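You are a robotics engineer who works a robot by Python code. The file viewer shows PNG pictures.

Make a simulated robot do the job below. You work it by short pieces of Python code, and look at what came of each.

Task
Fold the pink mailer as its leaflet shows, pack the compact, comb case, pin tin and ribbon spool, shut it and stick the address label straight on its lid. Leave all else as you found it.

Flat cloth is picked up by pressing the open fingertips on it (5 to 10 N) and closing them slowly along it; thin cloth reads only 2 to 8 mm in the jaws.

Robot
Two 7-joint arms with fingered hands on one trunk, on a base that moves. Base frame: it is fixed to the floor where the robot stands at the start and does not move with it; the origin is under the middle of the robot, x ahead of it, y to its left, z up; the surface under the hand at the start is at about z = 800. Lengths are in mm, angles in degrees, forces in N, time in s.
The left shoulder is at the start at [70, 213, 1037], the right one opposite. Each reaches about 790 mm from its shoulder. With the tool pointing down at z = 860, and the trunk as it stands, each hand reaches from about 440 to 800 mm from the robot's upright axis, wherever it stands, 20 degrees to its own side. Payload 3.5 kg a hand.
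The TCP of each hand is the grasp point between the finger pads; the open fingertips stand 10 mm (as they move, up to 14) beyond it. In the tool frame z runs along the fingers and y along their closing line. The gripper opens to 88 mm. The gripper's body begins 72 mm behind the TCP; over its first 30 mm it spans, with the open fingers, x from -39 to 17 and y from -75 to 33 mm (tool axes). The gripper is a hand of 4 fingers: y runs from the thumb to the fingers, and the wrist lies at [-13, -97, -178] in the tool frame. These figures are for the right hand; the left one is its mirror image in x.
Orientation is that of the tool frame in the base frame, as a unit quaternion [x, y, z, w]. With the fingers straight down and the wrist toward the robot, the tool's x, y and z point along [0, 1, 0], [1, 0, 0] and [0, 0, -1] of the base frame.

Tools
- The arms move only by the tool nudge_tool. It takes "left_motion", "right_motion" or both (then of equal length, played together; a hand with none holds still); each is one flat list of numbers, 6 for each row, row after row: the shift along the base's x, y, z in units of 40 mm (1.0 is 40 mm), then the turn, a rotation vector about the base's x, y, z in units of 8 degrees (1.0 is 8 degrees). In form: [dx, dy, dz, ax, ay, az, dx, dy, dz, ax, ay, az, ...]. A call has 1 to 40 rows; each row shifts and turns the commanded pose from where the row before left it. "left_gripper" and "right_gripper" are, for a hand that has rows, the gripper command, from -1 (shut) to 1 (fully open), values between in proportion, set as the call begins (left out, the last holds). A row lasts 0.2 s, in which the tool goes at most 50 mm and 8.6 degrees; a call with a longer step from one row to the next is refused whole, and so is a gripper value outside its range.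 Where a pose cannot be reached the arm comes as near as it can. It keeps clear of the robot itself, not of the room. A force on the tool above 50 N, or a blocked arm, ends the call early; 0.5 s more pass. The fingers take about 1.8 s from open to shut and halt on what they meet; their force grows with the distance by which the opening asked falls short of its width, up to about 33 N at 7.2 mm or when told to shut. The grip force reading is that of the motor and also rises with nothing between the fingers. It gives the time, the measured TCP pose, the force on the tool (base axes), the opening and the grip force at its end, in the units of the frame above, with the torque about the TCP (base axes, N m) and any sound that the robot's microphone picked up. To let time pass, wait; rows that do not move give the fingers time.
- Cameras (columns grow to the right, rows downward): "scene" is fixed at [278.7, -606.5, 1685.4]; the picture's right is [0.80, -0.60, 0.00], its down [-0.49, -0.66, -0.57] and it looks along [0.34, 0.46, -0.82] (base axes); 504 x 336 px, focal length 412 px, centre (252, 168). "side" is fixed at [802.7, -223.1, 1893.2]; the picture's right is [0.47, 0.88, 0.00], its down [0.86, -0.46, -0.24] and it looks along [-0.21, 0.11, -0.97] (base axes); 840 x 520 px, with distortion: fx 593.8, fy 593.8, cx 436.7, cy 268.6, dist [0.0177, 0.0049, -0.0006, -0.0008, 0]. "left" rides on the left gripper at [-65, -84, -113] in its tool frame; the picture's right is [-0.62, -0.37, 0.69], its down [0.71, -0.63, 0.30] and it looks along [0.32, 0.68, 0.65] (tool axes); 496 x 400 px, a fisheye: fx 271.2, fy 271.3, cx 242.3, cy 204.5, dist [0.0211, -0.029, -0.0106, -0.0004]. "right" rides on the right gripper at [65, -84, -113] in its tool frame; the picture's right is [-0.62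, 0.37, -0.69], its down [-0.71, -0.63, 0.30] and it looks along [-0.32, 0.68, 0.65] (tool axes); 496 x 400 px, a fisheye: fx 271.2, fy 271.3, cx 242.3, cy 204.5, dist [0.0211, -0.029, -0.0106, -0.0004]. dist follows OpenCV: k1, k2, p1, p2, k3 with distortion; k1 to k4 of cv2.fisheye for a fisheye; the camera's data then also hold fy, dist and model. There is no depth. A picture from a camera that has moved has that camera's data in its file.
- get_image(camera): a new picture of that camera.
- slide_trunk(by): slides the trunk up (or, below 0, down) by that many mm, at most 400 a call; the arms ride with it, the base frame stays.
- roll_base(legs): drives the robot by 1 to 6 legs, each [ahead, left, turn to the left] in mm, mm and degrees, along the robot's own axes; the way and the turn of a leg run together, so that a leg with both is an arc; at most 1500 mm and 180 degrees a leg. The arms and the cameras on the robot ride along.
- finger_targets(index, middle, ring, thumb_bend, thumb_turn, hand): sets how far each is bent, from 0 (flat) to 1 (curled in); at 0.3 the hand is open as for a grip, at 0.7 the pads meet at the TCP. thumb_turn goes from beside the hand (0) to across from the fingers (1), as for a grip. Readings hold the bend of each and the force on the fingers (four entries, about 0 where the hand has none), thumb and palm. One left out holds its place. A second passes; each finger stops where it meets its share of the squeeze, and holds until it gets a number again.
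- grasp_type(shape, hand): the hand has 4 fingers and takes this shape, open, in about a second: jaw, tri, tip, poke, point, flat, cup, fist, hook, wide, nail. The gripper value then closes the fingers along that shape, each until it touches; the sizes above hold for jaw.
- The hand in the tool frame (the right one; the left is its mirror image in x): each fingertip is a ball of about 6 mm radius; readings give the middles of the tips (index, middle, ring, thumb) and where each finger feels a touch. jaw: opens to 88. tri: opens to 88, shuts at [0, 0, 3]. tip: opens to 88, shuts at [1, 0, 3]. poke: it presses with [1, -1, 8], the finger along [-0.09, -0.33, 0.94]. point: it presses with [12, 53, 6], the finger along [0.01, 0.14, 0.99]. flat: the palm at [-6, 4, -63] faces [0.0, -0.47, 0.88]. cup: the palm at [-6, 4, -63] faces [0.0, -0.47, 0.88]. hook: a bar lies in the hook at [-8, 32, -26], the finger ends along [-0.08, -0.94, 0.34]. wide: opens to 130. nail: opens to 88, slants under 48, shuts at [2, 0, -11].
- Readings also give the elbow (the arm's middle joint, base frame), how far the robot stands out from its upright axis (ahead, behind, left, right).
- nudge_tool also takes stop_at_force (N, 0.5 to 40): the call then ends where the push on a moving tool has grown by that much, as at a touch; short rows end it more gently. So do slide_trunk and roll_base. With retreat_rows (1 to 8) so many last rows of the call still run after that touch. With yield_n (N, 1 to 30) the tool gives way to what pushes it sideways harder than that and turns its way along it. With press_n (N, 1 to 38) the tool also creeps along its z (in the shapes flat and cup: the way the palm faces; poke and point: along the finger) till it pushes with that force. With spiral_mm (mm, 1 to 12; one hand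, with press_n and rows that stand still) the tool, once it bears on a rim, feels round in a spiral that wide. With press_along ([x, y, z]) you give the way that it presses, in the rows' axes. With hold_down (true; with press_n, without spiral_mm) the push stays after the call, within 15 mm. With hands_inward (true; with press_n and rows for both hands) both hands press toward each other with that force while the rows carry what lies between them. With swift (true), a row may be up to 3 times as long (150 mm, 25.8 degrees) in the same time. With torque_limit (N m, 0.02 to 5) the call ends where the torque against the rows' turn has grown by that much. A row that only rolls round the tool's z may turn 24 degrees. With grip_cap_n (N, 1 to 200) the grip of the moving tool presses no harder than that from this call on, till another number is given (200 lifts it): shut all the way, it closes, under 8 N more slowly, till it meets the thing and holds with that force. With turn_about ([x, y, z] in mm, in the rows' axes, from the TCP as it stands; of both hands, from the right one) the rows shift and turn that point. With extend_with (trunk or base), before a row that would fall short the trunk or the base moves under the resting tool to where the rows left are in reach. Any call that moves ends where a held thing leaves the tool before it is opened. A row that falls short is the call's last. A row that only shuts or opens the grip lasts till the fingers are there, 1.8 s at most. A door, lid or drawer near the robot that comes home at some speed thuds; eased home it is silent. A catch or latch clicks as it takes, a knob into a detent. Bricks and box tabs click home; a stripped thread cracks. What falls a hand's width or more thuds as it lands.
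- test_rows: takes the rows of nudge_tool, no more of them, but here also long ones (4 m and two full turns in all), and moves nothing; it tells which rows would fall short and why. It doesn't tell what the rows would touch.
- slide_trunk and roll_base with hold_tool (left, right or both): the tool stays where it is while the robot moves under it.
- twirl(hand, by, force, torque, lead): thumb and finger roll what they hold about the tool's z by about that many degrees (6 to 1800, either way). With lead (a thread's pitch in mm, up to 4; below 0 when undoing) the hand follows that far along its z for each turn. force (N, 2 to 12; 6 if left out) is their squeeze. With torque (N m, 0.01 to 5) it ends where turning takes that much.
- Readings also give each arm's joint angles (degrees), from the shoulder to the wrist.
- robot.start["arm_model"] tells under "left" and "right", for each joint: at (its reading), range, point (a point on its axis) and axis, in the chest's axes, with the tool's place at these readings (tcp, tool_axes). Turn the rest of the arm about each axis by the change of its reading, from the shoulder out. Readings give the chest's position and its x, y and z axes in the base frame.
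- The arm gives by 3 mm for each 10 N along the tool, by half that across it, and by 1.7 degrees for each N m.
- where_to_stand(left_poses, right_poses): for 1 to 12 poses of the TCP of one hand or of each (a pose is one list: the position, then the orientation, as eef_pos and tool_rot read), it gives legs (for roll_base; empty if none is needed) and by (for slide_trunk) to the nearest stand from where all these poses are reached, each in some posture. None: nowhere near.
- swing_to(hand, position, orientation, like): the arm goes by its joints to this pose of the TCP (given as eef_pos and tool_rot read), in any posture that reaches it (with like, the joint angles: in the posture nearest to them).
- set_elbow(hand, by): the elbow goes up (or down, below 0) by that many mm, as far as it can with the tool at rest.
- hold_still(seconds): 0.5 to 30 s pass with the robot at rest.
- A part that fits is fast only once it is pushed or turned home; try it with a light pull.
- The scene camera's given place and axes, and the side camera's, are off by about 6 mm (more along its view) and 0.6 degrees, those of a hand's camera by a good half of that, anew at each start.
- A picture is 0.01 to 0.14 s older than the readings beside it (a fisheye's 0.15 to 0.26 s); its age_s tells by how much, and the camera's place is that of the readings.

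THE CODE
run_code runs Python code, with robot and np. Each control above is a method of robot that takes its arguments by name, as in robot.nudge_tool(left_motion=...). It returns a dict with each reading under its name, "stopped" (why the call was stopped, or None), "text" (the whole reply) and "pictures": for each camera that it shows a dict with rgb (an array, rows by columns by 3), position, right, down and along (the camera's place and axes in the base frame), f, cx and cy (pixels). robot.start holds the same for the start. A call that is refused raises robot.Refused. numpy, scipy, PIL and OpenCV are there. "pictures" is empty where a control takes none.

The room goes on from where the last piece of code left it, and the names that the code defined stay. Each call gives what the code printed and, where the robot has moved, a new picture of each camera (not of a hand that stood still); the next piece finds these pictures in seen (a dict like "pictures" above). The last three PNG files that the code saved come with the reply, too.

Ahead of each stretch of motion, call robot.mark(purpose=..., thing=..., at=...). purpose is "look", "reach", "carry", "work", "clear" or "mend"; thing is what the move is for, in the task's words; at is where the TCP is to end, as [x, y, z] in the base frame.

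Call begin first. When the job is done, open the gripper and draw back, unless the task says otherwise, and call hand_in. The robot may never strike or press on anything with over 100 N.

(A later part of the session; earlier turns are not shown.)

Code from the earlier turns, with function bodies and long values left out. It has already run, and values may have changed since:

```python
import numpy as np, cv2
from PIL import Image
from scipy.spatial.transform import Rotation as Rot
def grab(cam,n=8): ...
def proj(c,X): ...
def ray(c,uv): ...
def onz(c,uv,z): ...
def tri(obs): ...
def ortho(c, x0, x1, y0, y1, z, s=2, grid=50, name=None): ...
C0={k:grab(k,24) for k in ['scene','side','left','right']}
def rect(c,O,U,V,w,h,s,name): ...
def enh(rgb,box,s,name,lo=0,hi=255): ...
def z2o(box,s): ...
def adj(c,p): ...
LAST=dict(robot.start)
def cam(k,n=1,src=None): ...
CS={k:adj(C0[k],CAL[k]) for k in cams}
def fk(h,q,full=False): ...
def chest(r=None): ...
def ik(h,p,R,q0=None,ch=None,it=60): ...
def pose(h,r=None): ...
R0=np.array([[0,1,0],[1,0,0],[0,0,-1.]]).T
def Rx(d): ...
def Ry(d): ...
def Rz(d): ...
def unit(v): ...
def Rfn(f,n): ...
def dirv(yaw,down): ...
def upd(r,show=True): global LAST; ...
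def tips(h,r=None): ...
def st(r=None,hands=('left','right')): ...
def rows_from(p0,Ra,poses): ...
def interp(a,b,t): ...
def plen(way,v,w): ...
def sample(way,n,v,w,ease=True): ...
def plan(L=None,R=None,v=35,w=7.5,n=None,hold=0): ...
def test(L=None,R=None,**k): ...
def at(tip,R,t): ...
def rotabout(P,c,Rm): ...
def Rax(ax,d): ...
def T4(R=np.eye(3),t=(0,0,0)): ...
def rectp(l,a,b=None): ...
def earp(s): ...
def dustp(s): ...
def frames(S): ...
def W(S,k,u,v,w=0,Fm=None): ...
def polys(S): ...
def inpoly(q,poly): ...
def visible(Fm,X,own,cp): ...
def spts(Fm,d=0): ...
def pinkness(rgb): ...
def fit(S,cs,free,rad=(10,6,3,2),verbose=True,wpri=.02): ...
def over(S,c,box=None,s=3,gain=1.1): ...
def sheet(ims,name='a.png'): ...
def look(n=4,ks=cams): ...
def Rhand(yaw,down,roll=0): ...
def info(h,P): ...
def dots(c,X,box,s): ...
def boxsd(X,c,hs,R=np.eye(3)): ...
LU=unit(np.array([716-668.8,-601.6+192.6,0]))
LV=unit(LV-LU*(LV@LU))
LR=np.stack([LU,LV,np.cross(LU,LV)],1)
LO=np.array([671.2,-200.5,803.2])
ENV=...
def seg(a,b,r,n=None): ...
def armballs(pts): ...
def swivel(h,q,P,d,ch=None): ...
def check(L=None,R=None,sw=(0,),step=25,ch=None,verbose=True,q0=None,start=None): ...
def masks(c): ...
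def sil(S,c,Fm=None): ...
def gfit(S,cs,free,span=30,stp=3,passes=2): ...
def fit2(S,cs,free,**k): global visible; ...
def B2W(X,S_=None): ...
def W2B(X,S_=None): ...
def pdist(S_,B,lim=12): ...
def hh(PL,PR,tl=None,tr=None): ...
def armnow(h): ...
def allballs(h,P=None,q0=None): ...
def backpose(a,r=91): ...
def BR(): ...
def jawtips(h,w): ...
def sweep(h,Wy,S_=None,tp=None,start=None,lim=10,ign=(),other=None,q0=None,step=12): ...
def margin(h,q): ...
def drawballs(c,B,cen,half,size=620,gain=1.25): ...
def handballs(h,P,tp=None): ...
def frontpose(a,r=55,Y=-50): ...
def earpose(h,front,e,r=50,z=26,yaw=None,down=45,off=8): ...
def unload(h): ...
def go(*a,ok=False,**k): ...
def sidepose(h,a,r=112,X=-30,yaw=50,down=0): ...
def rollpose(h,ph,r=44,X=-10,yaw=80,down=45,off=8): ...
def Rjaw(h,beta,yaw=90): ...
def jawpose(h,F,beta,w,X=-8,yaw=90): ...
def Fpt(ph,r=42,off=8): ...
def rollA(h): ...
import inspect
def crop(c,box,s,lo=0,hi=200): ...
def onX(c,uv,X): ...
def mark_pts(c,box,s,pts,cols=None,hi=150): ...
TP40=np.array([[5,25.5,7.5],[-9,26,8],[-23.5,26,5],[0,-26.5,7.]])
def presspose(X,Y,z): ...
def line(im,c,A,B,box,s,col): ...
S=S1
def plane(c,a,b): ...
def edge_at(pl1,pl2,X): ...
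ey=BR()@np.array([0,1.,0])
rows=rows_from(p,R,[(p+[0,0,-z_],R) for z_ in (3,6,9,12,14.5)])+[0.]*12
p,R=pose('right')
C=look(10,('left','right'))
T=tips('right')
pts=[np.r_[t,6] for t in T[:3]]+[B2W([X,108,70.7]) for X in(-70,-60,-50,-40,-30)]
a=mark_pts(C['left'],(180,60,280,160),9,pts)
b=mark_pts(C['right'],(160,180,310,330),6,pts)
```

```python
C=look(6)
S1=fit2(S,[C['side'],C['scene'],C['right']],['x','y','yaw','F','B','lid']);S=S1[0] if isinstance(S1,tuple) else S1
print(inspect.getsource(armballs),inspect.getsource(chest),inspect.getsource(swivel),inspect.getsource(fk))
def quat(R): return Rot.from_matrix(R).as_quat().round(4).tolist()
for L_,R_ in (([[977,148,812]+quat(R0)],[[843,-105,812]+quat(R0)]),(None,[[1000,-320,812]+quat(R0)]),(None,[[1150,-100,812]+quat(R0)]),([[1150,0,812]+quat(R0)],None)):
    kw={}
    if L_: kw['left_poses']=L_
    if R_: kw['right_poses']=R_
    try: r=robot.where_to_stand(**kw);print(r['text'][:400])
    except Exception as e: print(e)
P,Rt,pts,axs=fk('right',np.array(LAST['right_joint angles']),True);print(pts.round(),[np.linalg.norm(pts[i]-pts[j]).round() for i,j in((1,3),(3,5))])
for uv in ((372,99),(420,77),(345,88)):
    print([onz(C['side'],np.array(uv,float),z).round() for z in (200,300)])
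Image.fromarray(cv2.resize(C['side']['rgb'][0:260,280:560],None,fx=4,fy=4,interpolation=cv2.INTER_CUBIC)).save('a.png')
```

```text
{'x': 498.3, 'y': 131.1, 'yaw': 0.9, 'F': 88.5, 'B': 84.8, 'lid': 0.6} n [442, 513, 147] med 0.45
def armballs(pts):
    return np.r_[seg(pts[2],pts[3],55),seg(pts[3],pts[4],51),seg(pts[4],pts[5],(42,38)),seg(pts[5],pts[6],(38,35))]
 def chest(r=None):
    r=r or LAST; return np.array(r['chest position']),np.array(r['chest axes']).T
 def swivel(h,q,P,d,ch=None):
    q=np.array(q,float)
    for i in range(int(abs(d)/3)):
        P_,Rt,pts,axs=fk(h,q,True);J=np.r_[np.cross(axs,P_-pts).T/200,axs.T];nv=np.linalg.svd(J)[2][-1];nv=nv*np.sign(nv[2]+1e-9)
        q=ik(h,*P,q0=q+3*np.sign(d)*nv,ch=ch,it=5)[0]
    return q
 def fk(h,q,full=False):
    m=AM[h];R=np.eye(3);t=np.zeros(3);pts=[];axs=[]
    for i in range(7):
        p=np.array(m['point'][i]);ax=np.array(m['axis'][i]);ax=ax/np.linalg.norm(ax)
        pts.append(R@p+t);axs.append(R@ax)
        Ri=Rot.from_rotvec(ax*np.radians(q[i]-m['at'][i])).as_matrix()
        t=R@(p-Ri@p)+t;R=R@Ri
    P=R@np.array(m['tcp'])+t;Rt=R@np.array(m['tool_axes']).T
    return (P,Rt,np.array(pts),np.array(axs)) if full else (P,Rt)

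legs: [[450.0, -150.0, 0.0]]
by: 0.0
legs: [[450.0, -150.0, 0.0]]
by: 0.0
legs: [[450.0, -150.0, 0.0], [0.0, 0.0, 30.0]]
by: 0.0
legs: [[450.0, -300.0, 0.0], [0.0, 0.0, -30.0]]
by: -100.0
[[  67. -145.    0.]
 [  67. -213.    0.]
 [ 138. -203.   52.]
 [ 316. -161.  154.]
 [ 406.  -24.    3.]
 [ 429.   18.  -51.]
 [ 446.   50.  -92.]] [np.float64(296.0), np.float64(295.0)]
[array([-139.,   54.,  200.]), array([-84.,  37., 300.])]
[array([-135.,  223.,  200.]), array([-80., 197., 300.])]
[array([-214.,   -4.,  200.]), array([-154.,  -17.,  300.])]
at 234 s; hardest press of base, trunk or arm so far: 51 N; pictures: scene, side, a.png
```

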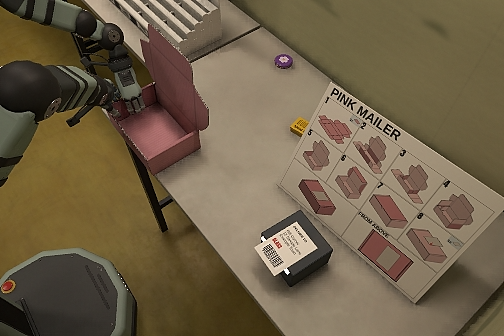

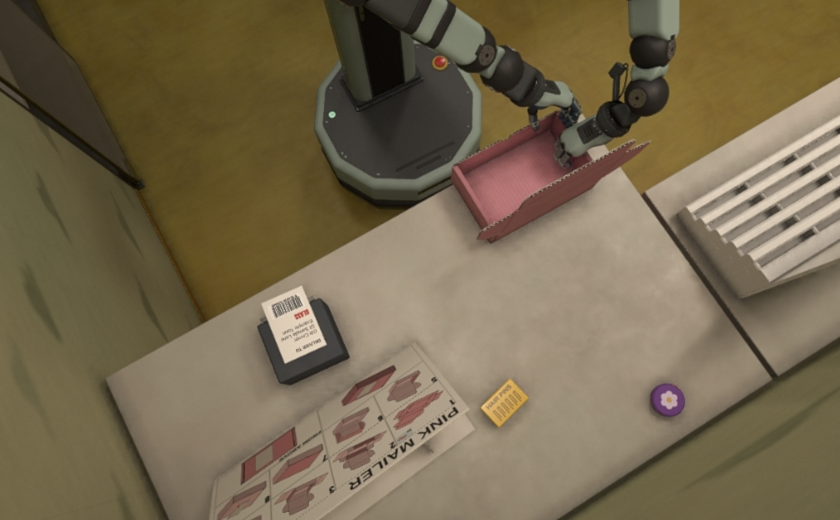

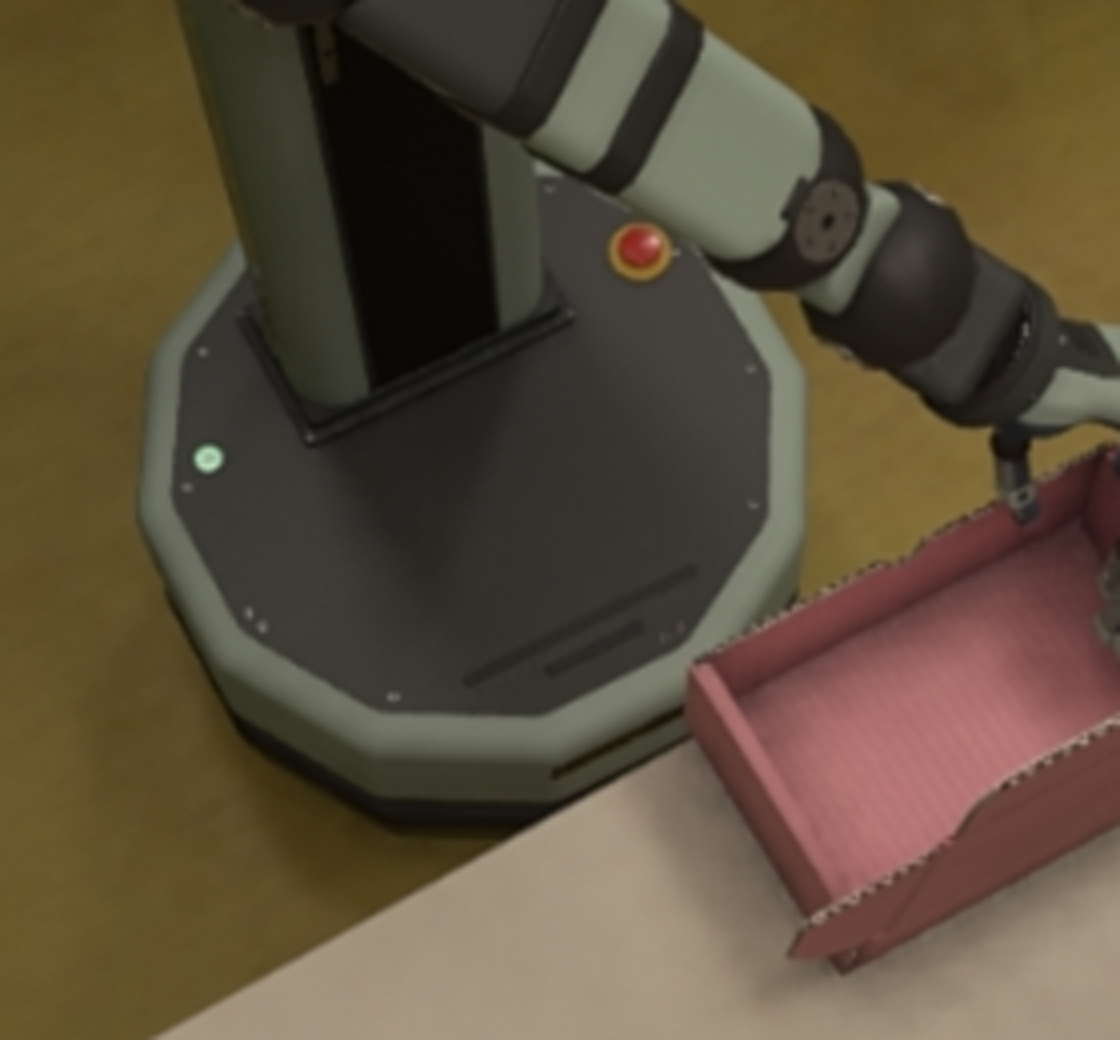

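```python
Cf=look(12,('side','scene'))
a=np.hstack([crop(Cf['side'],(470,368,540,438),12,0,255),crop(Cf['side'],(632,365,702,435),12,0,255)])
b=np.hstack([crop(Cf['scene'],(278,105,320,147),20,0,255),crop(Cf['scene'],(262,40,304,82),20,0,255)])
Image.fromarray(a).save('a.png');Image.fromarray(b).save('b.png')
print(robot.start.keys());print({k:v for k,v in robot.start.items() if k not in('pictures','text','arm_model')})
Image.fromarray(np.hstack([cv2.resize(C0[k]['rgb'],(900,726)) for k in('left','right')])).save('c.png')
```

```text
dict_keys(['stopped', 'text', 'clock', 'left_eef_pos', 'left_tool_rot', 'left_ft_force', 'left_moment', 'left_gripper_width', 'left_grip_force', 'left_shape', 'left_bend', 'left_finger forces', 'left_fingertips', 'left_joint angles', 'left_elbow', 'right_eef_pos', 'right_tool_rot', 'right_ft_force', 'right_moment', 'right_gripper_width', 'right_grip_force', 'right_shape', 'right_bend', 'right_finger forces', 'right_fingertips', 'right_joint angles', 'right_elbow', 'trunk travel left (down, up)', 'robot x, y, heading', 'stands out', 'chest position', 'chest axes', 'pictures', 'arm_model'])
{'stopped': None, 'clock': 0.0, 'left_eef_pos': [537.4, 162.3, 1091.3], 'left_tool_rot': [0.707, 0.707, -0.001, -0.001], 'left_ft_force': [-0.2, 0.2, 0.8], 'left_moment': [0.0, 0.01, 0.01], 'left_gripper_width': 88.0, 'left_grip_force': 0.0, 'left_shape': 'jaw', 'left_bend': [0.3, 0.3, 0.3, 0.3, 0.97], 'left_finger forces': [0.0, 0.0, 0.1, 0.1, 0.0, 0.1], 'left_fingertips': [[-5.0, 48.2, 2.4], [8.7, 50.4, 3.5], [22.4, 49.8, 0.0], [0.4, -50.4, 1.6]], 'left_joint angles': [166.0, 10.9, 24.6, 94.3, 31.7, -34.5, -11.1], 'left_elbow': [169.9, 255.1, 1312.8], 'right_eef_pos': [433.3, -356.2, 1019.3], 'right_tool_rot': [0.707, 0.707, 0.0, 0.0], 'right_ft_force':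 [0.1, -0.1, 0.1], 'right_moment': [0.0, 0.01, 0.01], 'right_gripper_width': 87.5, 'right_grip_force': 0.1, 'right_shape': 'jaw', 'right_bend': [0.3, 0.3, 0.3, 0.3, 0.97], 'right_finger forces': [0.0, 0.1, 0.1, 0.0, 0.0, 0.0], 'right_fingertips': [[4.2, 49.0, 2.0], [-9.1, 50.5, 2.6], [-23.3, 49.9, -0.2], [0.0, -50.0, 0.7]], 'right_joint angles': [161.2, -12.0, -57.6, 117.3, -53.8, -19.2, -11.8], 'right_elbow': [178.6, -175.3, 1305.6], 'trunk travel left (down, up)': [-600.0, 240.0], 'robot x, y, heading': [2.1, -0.8, 0.1], 'stands out': [602.0, 265.0, 322.0, 412.0], 'chest position': [2.0, 0.3, 1036.4], 'chest axes': [[1.0, 0.0, -0.0025], [0.0, 1.0, 0.0003], [0.0025, -0.0003, 1.0]]}
at 234 s; hardest press of base, trunk or arm so far: 51 N; pictures: a.png, b.png, c.png
```

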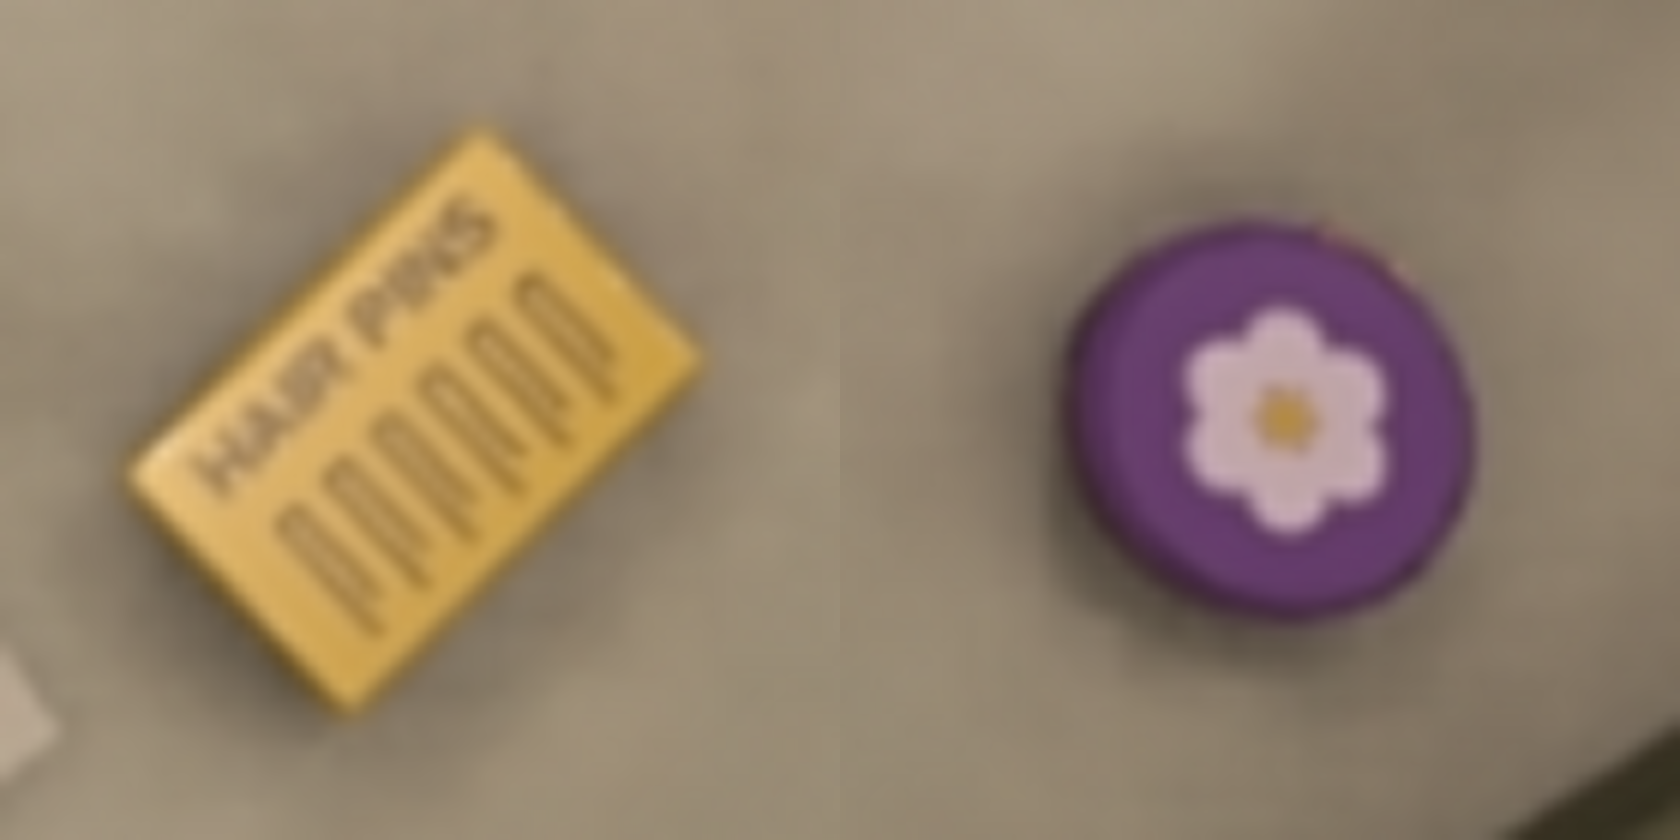

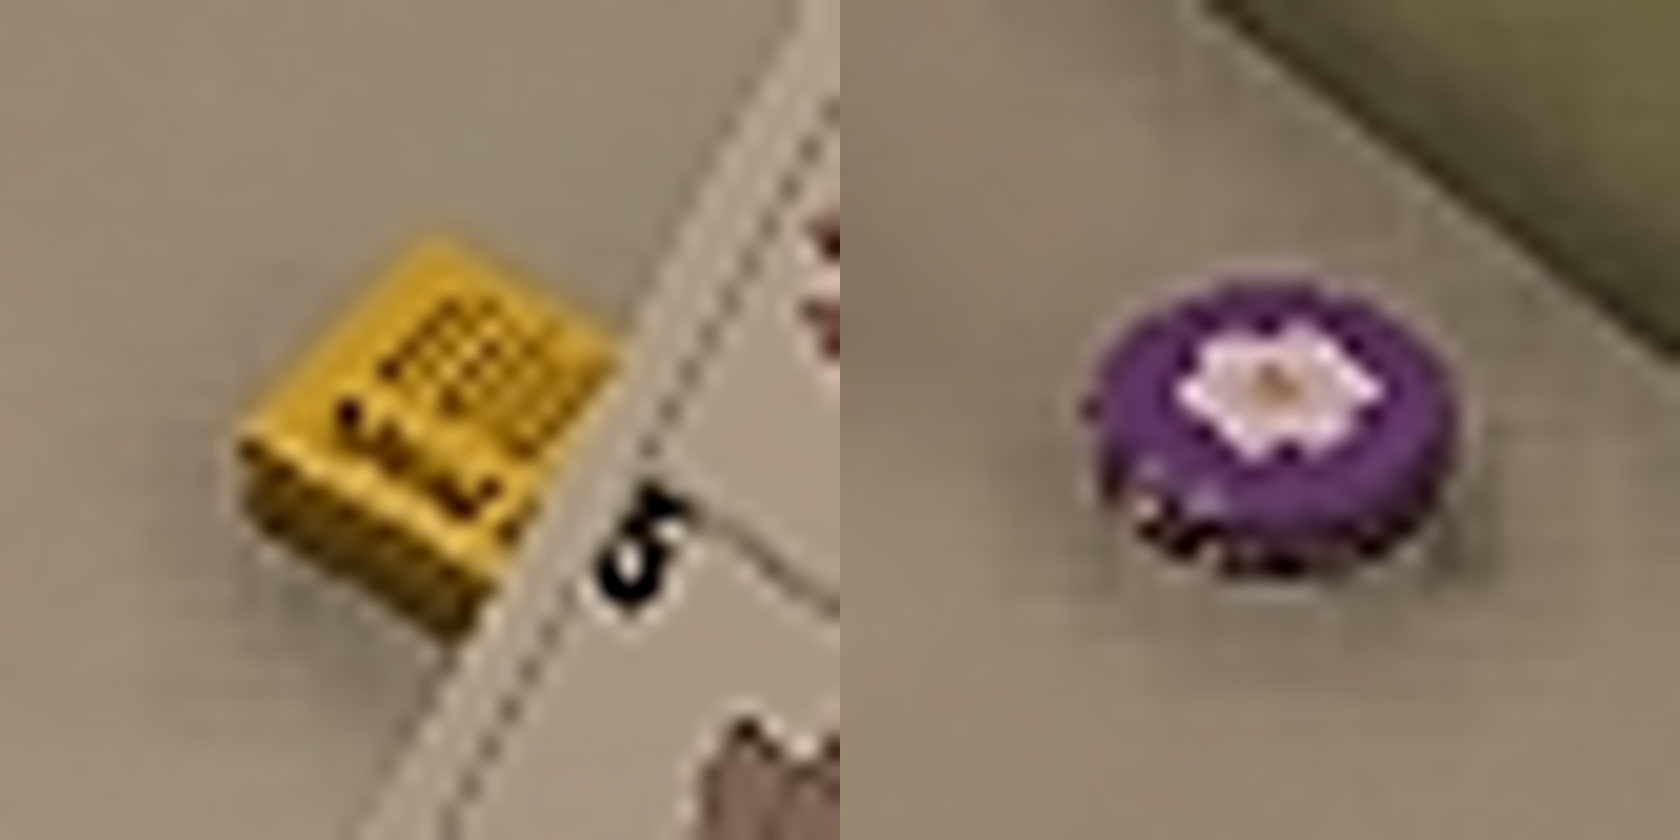

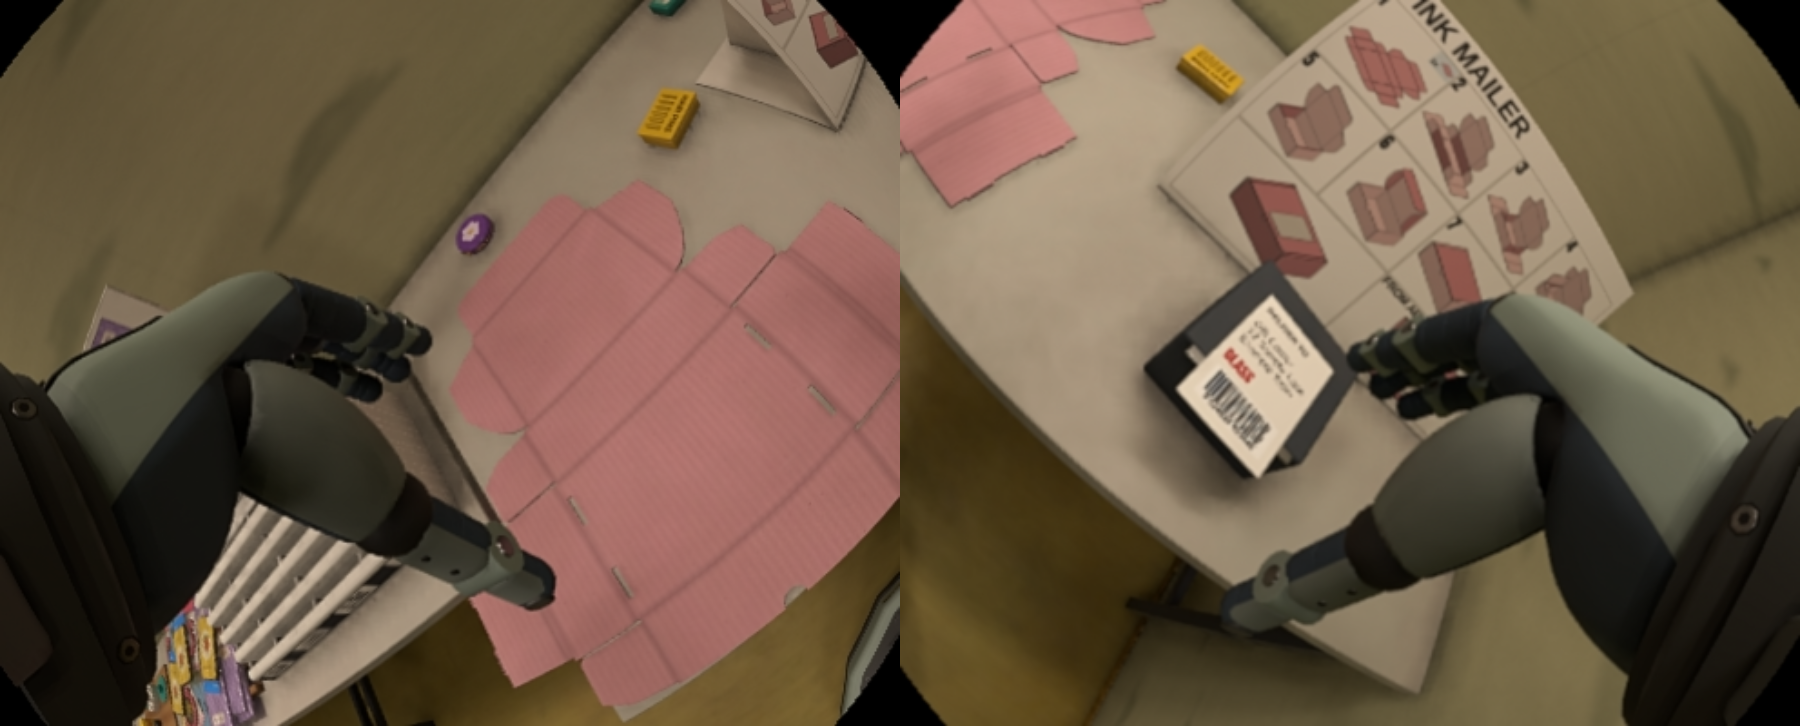

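```python
sd,scn=Cf['side'],Cf['scene']
px=lambda x,y,box,s:np.array([(x+.5)/s-.5+box[0],(y+.5)/s-.5+box[1]])
X,e=tri([(sd,px(1287-840,420,(632,365),12)),(scn,px(1275-840,385,(262,40),20))]);print('compact top',X.round(1),e);CMP=X
print('dia',[onz(sd,px(x-840,y,(632,365),12),X[2]-5).round(1) for x,y in((1065,400),(1480,440),(1250,215),(1295,625))])
for a,b in (((482,120),(235,435)),((708,355),(437,232))):
    X,e=tri([(sd,px(*a,(470,368),12)),(scn,px(*b,(278,105),20))]);print(X.round(1),e)
zt=X[2]
cs_=np.array([onz(sd,px(x,y,(470,368),12),822) for x,y in((482,120),(708,355),(348,722),(122,478))]);print(cs_.round(1),cs_.mean(0).round(1),np.linalg.norm(cs_-np.roll(cs_,1,0),axis=1).round(1))
d=(cs_[1]-cs_[0]+cs_[2]-cs_[3]);print('yaw of short side',np.degrees(np.arctan2(d[1],d[0])))
c=CS['left'] if 'left' in CS else C0['left']
Image.fromarray(crop(C0['left'],(330,0,480,90),10,0,200)).save('a.png')
print([onz(c,np.array(u,float),815).round() for u in((360,5),(366,8),(375,2))])
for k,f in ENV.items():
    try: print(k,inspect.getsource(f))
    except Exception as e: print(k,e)
print(LO,LU,LV,LR)
```

```text
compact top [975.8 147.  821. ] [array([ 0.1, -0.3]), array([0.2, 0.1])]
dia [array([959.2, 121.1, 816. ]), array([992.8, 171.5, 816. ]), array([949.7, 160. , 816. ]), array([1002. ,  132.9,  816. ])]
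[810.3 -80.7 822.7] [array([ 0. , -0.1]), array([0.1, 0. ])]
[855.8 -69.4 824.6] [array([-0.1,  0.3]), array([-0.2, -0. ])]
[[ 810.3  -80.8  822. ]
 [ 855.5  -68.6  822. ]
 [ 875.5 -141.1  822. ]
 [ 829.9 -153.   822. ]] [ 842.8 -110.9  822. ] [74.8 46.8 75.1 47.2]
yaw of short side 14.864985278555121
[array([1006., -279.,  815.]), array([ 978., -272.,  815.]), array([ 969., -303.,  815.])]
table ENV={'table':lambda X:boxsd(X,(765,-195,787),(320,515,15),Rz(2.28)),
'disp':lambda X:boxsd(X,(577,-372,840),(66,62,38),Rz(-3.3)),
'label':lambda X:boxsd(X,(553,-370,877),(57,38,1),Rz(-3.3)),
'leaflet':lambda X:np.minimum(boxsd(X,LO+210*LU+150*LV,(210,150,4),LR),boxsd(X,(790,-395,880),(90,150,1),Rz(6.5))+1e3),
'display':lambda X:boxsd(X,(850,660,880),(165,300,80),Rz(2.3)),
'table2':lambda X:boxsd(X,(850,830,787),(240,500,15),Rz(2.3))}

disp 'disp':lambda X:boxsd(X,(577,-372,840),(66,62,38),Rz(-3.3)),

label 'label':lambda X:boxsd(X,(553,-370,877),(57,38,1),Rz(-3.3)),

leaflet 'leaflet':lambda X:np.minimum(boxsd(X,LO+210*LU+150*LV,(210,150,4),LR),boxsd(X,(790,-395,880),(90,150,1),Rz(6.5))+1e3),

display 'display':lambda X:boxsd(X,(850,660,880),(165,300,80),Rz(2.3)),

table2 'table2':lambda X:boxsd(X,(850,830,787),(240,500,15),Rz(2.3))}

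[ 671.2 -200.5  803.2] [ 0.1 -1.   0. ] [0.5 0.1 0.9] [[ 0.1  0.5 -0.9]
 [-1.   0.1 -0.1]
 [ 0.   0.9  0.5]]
at 234 s; hardest press of base, trunk or arm so far: 51 N; pictures: a.png
```

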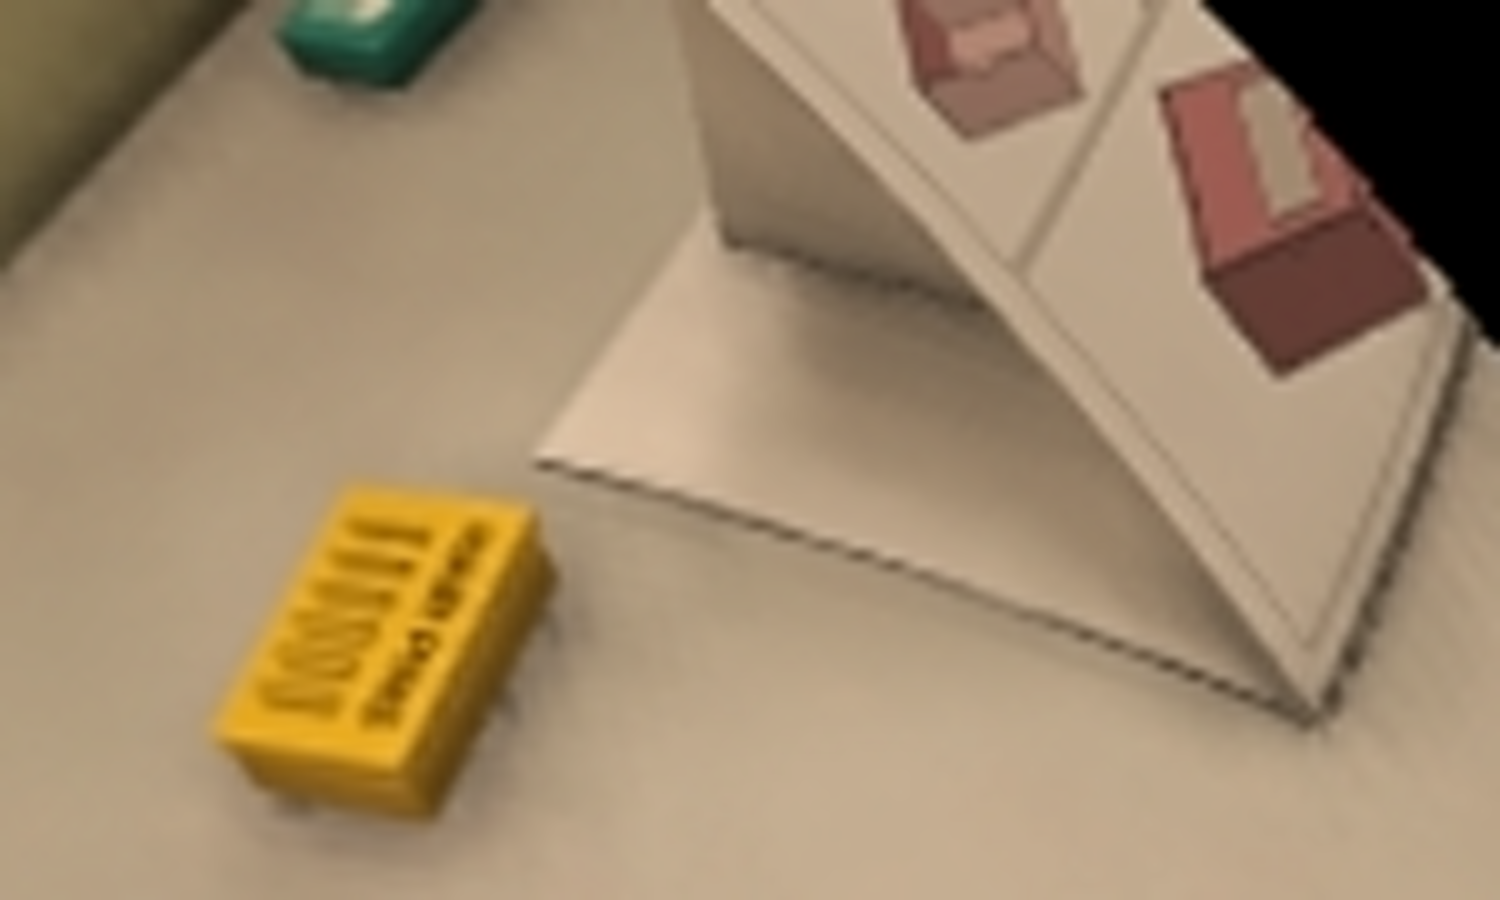

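```python
SB=dict(S);SB['x']+=40;SB['y']+=20
def chs(x,y,z,hd=0): return (np.array([x+3.,y,z]),Rz(hd))
FIN=lambda X:boxsd(X,(805,-388,880),(55,3,80),Rz(6.5))
ENV['fin']=FIN
ENV['wall']=lambda X:boxsd(X,(1165,-195,1200),(80,1500,1200),Rz(2.28))
def clear(h,P,q0,ch,Sx,tp,sws=(-20,0,20),ign=('table',)):
    q,e,ea,pts=ik(h,*P,q0=q0,ch=ch);out={}
    for s in sws:
        pp=pts if s==0 else ik(h,*P,q0=swivel(h,q,P,s,ch),ch=ch)[3]
        B=np.r_[handballs(h,P,tp),armballs(pp),seg(pp[0],pp[2],62)]
        d={k:(f(B[:,:3])-B[:,3]).min() for k,f in ENV.items() if k not in ign}
        d.update({k:v[0] for k,v in pdist(Sx,B,80).items()})
        k=min(d,key=d.get);out[s]=(k,round(d[k]))
    return q,round(e+3*ea),out,pts
qL=np.array([130,10,20,70,20,-20,-15.]);qR=np.array([130,10,20,70,20,-20,-15.])
for bx,by,bz in ((300,-50,1200),(350,-50,1200),(350,-50,1250),(400,-50,1250),(350,20,1250),(350,-150,1200),(300,-120,1200)):
    ch=chs(bx,by,bz)
    for pitch in (0,):
        PL=(np.array([976,147,812.]),Rz(0)@R0)
        PR=(np.array([843,-111,814.]),Rz(15)@Rx(-10)@R0)
        a=clear('left',PL,qL,ch,SB,jawtips('left',70));b=clear('right',PR,qR,ch,SB,jawtips('right',60))
        print((bx,by,bz),'L',a[0].round(),a[1],a[2],a[3][3].round(),'\n      R',b[0].round(),b[1],b[2],b[3][3].round())
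print((Rz(15)@Rx(-10)@R0).round(2))
```

```text
(300, -50, 1200) L [ 93.   7.  18.  54.  11.  -2. -16.] 0 {-20: ('wall', 41), 0: ('wall', 41), 20: ('wall', 41)} [ 666.  189. 1190.] 
      R [106.  -9.  22.  90.  25.  22.  -8.] 0 {-20: ('leaflet', 35), 0: ('leaflet', 35), 20: ('leaflet', 35)} [ 656. -203. 1254.]
(350, -50, 1200) L [101.  10.  17.  74.  11.  10. -15.] 0 {-20: ('wall', 41), 0: ('wall', 41), 20: ('wall', 41)} [ 712.  207. 1228.] 
      R [108. -11.  25. 102.  30.  30.  -1.] 0 {-20: ('leaflet', 35), 0: ('leaflet', 35), 20: ('leaflet', 35)} [ 702. -197. 1265.]
(350, -50, 1250) L [ 91.   9.  17.  65.   9.  10. -15.] 0 {-20: ('wall', 41), 0: ('wall', 41), 20: ('wall', 41)} [ 714.  199. 1231.] 
      R [ 99. -11.  22.  94.  28.  33.  -4.] 0 {-20: ('leaflet', 35), 0: ('leaflet', 35), 20: ('leaflet', 35)} [ 709. -195. 1267.]
(400, -50, 1250) L [ 96.  11.  16.  81.   9.  21. -15.] 0 {-20: ('wall', 41), 0: ('wall', 41), 20: ('wall', 41)} [ 763.  213. 1255.] 
      R [ 99. -13.  24. 104.  35.  40.   5.] 0 {-20: ('leaflet', 35), 0: ('leaflet', 35), 20: ('leaflet', 35)} [ 756. -184. 1269.]
(350, 20, 1250) L [90. -0. 20. 62. 16. 10. -9.] 0 {-20: ('wall', 41), 0: ('wall', 41), 20: ('wall', 41)} [ 716.  223. 1225.] 
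      R [100.  -0.  17. 100.  18.  37. -15.] 0 {-20: ('leaflet', 35), 0: ('leaflet', 35), 20: ('leaflet', 34)} [ 716. -184. 1275.]
(350, -150, 1200) L [100.  22.  13.  71.   2.   5. -25.] 0 {-20: ('wall', 41), 0: ('wall', 41), 20: ('wall', 41)} [ 697.  166. 1222.] 
      R [103. -21.  35.  87.  42.  22.   2.] 0 {-20: ('leaflet', 35), 0: ('leaflet', 35), 20: ('leaflet', 35)} [ 688. -242. 1237.]
(300, -120, 1200) L [ 93.  14.  16.  52.   5.  -5. -21.] 0 {-20: ('wall', 41), 0: ('wall', 41), 20: ('wall', 41)} [ 659.  159. 1187.] 
      R [103. -19.  26.  81.  31.  16.  -2.] 0 {-20: ('leaflet', 35), 0: ('leaflet', 35), 20: ('leaflet', 35)} [ 643. -223. 1239.]
[[-0.2  1.   0. ]
 [ 0.9  0.3 -0.2]
 [-0.2  0.  -1. ]]
at 234 s; hardest press of base, trunk or arm so far: 51 N; pictures: none, as the robot has not moved
```

```python
RT=Rz(15)@Rx(-10)@R0
pr,Rr=pose('right');pl,Rl=pose('left')
PRt=(np.array([450,-30,960.]),RT)
wayR=[(pr+unload('right')+[0,0,22],Rr),(np.array([425,120,950.]),interp((pr,Rr),PRt,.35)[1]),PRt]
sweep('right',wayR,tp=TP40,other=allballs('left'))
sl=sample([(pl,Rl),(pl+[42,18,0],Rl)],6,35,7.5)
rw=plan(R=wayR,n=12)
rw['left_motion']=[0.]*36+rows_from(pl,Rl,sl)
print(len(rw['left_motion'])/6,len(rw['right_motion'])/6)
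robot.mark(purpose='carry',thing='pink mailer',at=(pl+[42,18,0]).round().tolist())
r=upd(robot.nudge_tool(**rw,left_gripper=-1,right_gripper=66/44-1,grip_cap_n=8))
C=look(4)
S['x']+=42;S['y']+=18
S1=gfit(S,[C['side'],C['scene']],['x','y','yaw'],span=20)
S1=fit2(S1,[C['side'],C['scene']],['x','y','yaw','F','B','lid']);S=S1[0] if isinstance(S1,tuple) else S1
Image.fromarray(np.hstack([cv2.resize(over(S,C[k],s=900),(900,800)) for k in('side','scene')])).save('a.png')
```

```text
right q [149, 11, 30, 121, 31, 5, -13] {'sL': (7, 29, [8, 56, -15], '@0.04'), 'iL': (8, 29, [-15, 56, 0], '@0.04'), 'other': (1, 47, 6, '@0.04')}
12.0 12.0
t 237.2 stopped: None
    left joints allow a turn about the tool's z of: [30.0, -180.0] | right joints allow a turn about the tool's z of: [70.0, -200.0] | hardest press of base, trunk or arm so far: 51 N | stops so far: 1
   left [533.3 261.7 819.8] F [ 0.9 -0.4 -0.3] w 3.8 ff [4.7, 1.5, 2.0, 0.0, 8.3, 0.0] q [105, 18, 26, 59, -4, -58, -103]
   right [448.3 -30.9 948.7] F [0.1 0.2 0. ] w 65.8 ff [0.0, 0.1, 0.1, 0.0, 0.1, 0.0] q [149, 11, 30, 121, 30, 5, -13]
{'x': 537.3, 'y': 147.1, 'yaw': -0.3, 'F': 89.5, 'B': 85.6, 'lid': -0.2} n [449, 472] med 0.29
at 237 s; hardest press of base, trunk or arm so far: 51 N; pictures: scene, right, left, side, a.png
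```

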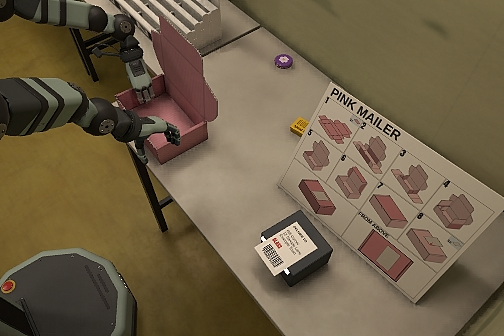

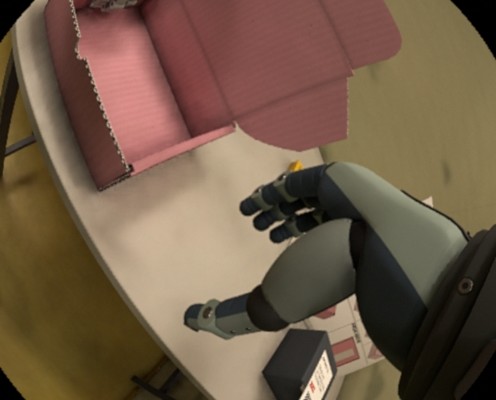

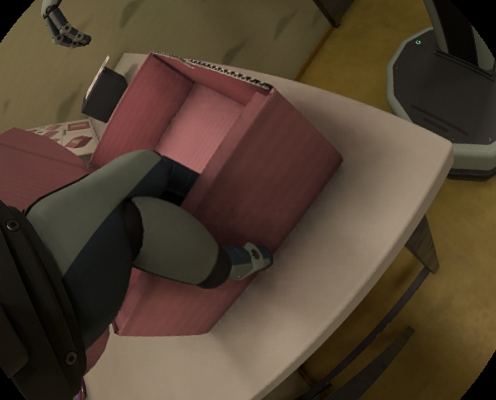

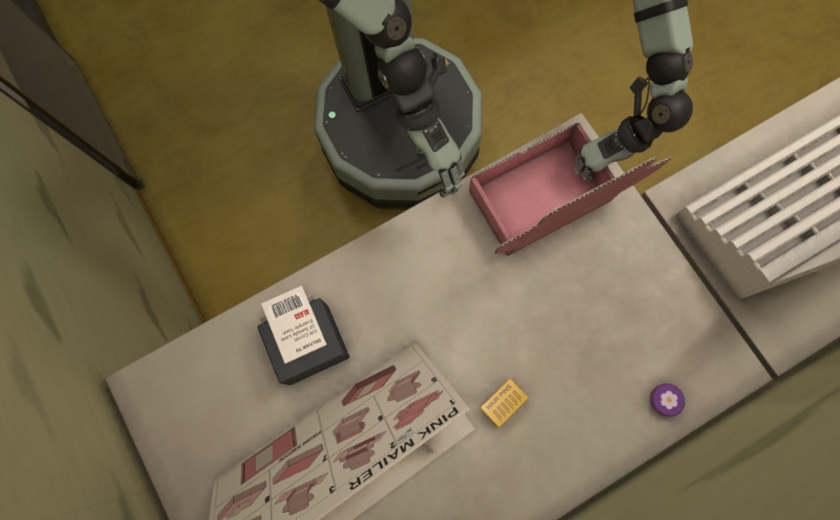

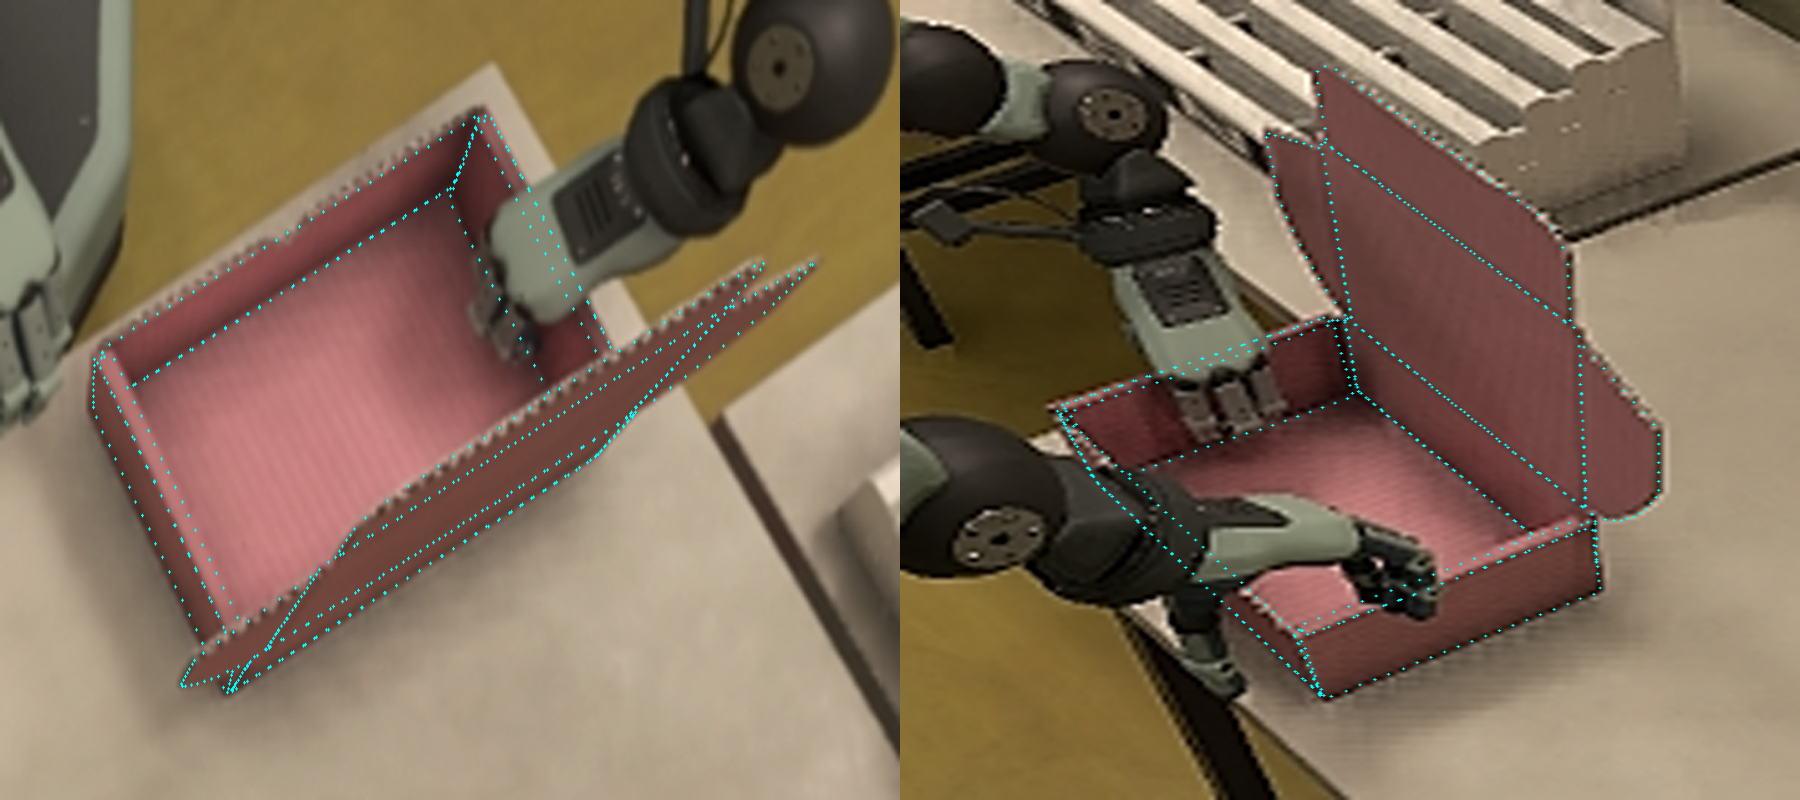

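```python
CDUST=C['right'];SDUST=dict(S)
pl,Rl=pose('left');pr,Rr=pose('right')
RC=Rz(-55)@R0
wayL=[(pl+[0,0,40],Rl),(pl+[-3,0,75],Rl),(np.array([528,237,1025.]),RC)]
sweep('left',wayL,tp=jawtips('left',40))
robot.mark(purpose='reach',thing='compact and pin tin',at=[976,147,812])
rw=plan(L=wayL,R=[(pr+[-10,14,10],Rr)],n=8)
rw['left_motion']=[0.]*6+rw['left_motion'];rw['right_motion']=[0.]*6+rw['right_motion']
r=upd(robot.nudge_tool(**rw,left_gripper=80/44-1,grip_cap_n=200))
if r['stopped']: raise RuntimeError
r=upd(robot.slide_trunk(by=80))
C=look(3)
Image.fromarray(cv2.resize(C['side']['rgb'][60:300,420:720],None,fx=4,fy=4,interpolation=cv2.INTER_CUBIC)).save('a.png')
# clearance during the roll, with the arms as they stand
B0=np.r_[allballs('left'),allballs('right')];best={}
for t in np.linspace(0,1,40):
    B=B0.copy();B[:,:3]+=t*np.array([387,-87,0])
    d={k:(f(B[:,:3])-B[:,3]).min() for k,f in ENV.items()};d.update({k:v[0] for k,v in pdist(S,B,80).items()})
    for k,v in d.items():
        if v<best.get(k,(80,))[0]: best[k]=(round(v),round(t,2))
print(best,LAST['chest position'])
```

```text
left q [137, 27, 36, 86, 17, -36, -65] {'iL': (8, 29, [46, 13, -16], '@0.05'), 'table': (18, 29, '@0.05')}
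t 241.5 stopped: None
    left joints allow a turn about the tool's z of: [80.0, -120.0] | right joints allow a turn about the tool's z of: [60.0, -190.0] | hardest press of base, trunk or arm so far: 51 N | stops so far: 1
   left [ 528.3  238.4 1025.7] F [ 0.5 -0.5  0. ] w 78.7 ff [0.0, 0.0, 0.0, 0.0, 0.1, 0.0] q [138, 28, 36, 88, 18, -35, -66]
   right [437.6 -18.3 957.3] F [ 1.6 -0.8  0.9] w 65.8 ff [0.1, 0.1, 0.1, 0.1, 0.1, 0.0] q [151, 10, 32, 122, 32, 4, -10]
t 243.0 stopped: None
    hardest press of base, trunk or arm so far: 51 N | stops so far: 1
   left [ 527.9  238.2 1105.6] F [0.5 0.6 0.8] w 78.7 ff [0.1, 0.0, 0.0, 0.1, 0.1, 0.0] q [137, 29, 37, 87, 20, -35, -67]
   right [ 439.6  -15.9 1037.3] F [-0.1 -0.8  0.5] w 65.8 ff [0.1, 0.1, 0.1, 0.0, 0.0, 0.0] q [150, 10, 33, 122, 33, 4, -10]
{'tuck': (21, np.float64(0.18)), 'dR': (44, np.float64(0.38)), 'lid': (71, np.float64(0.36)), 'leaflet': (67, np.float64(1.0))} [-40.9, 102.3, 1186.9]
at 243 s; hardest press of base, trunk or arm so far: 51 N; pictures: scene, right, left, side, a.png
```

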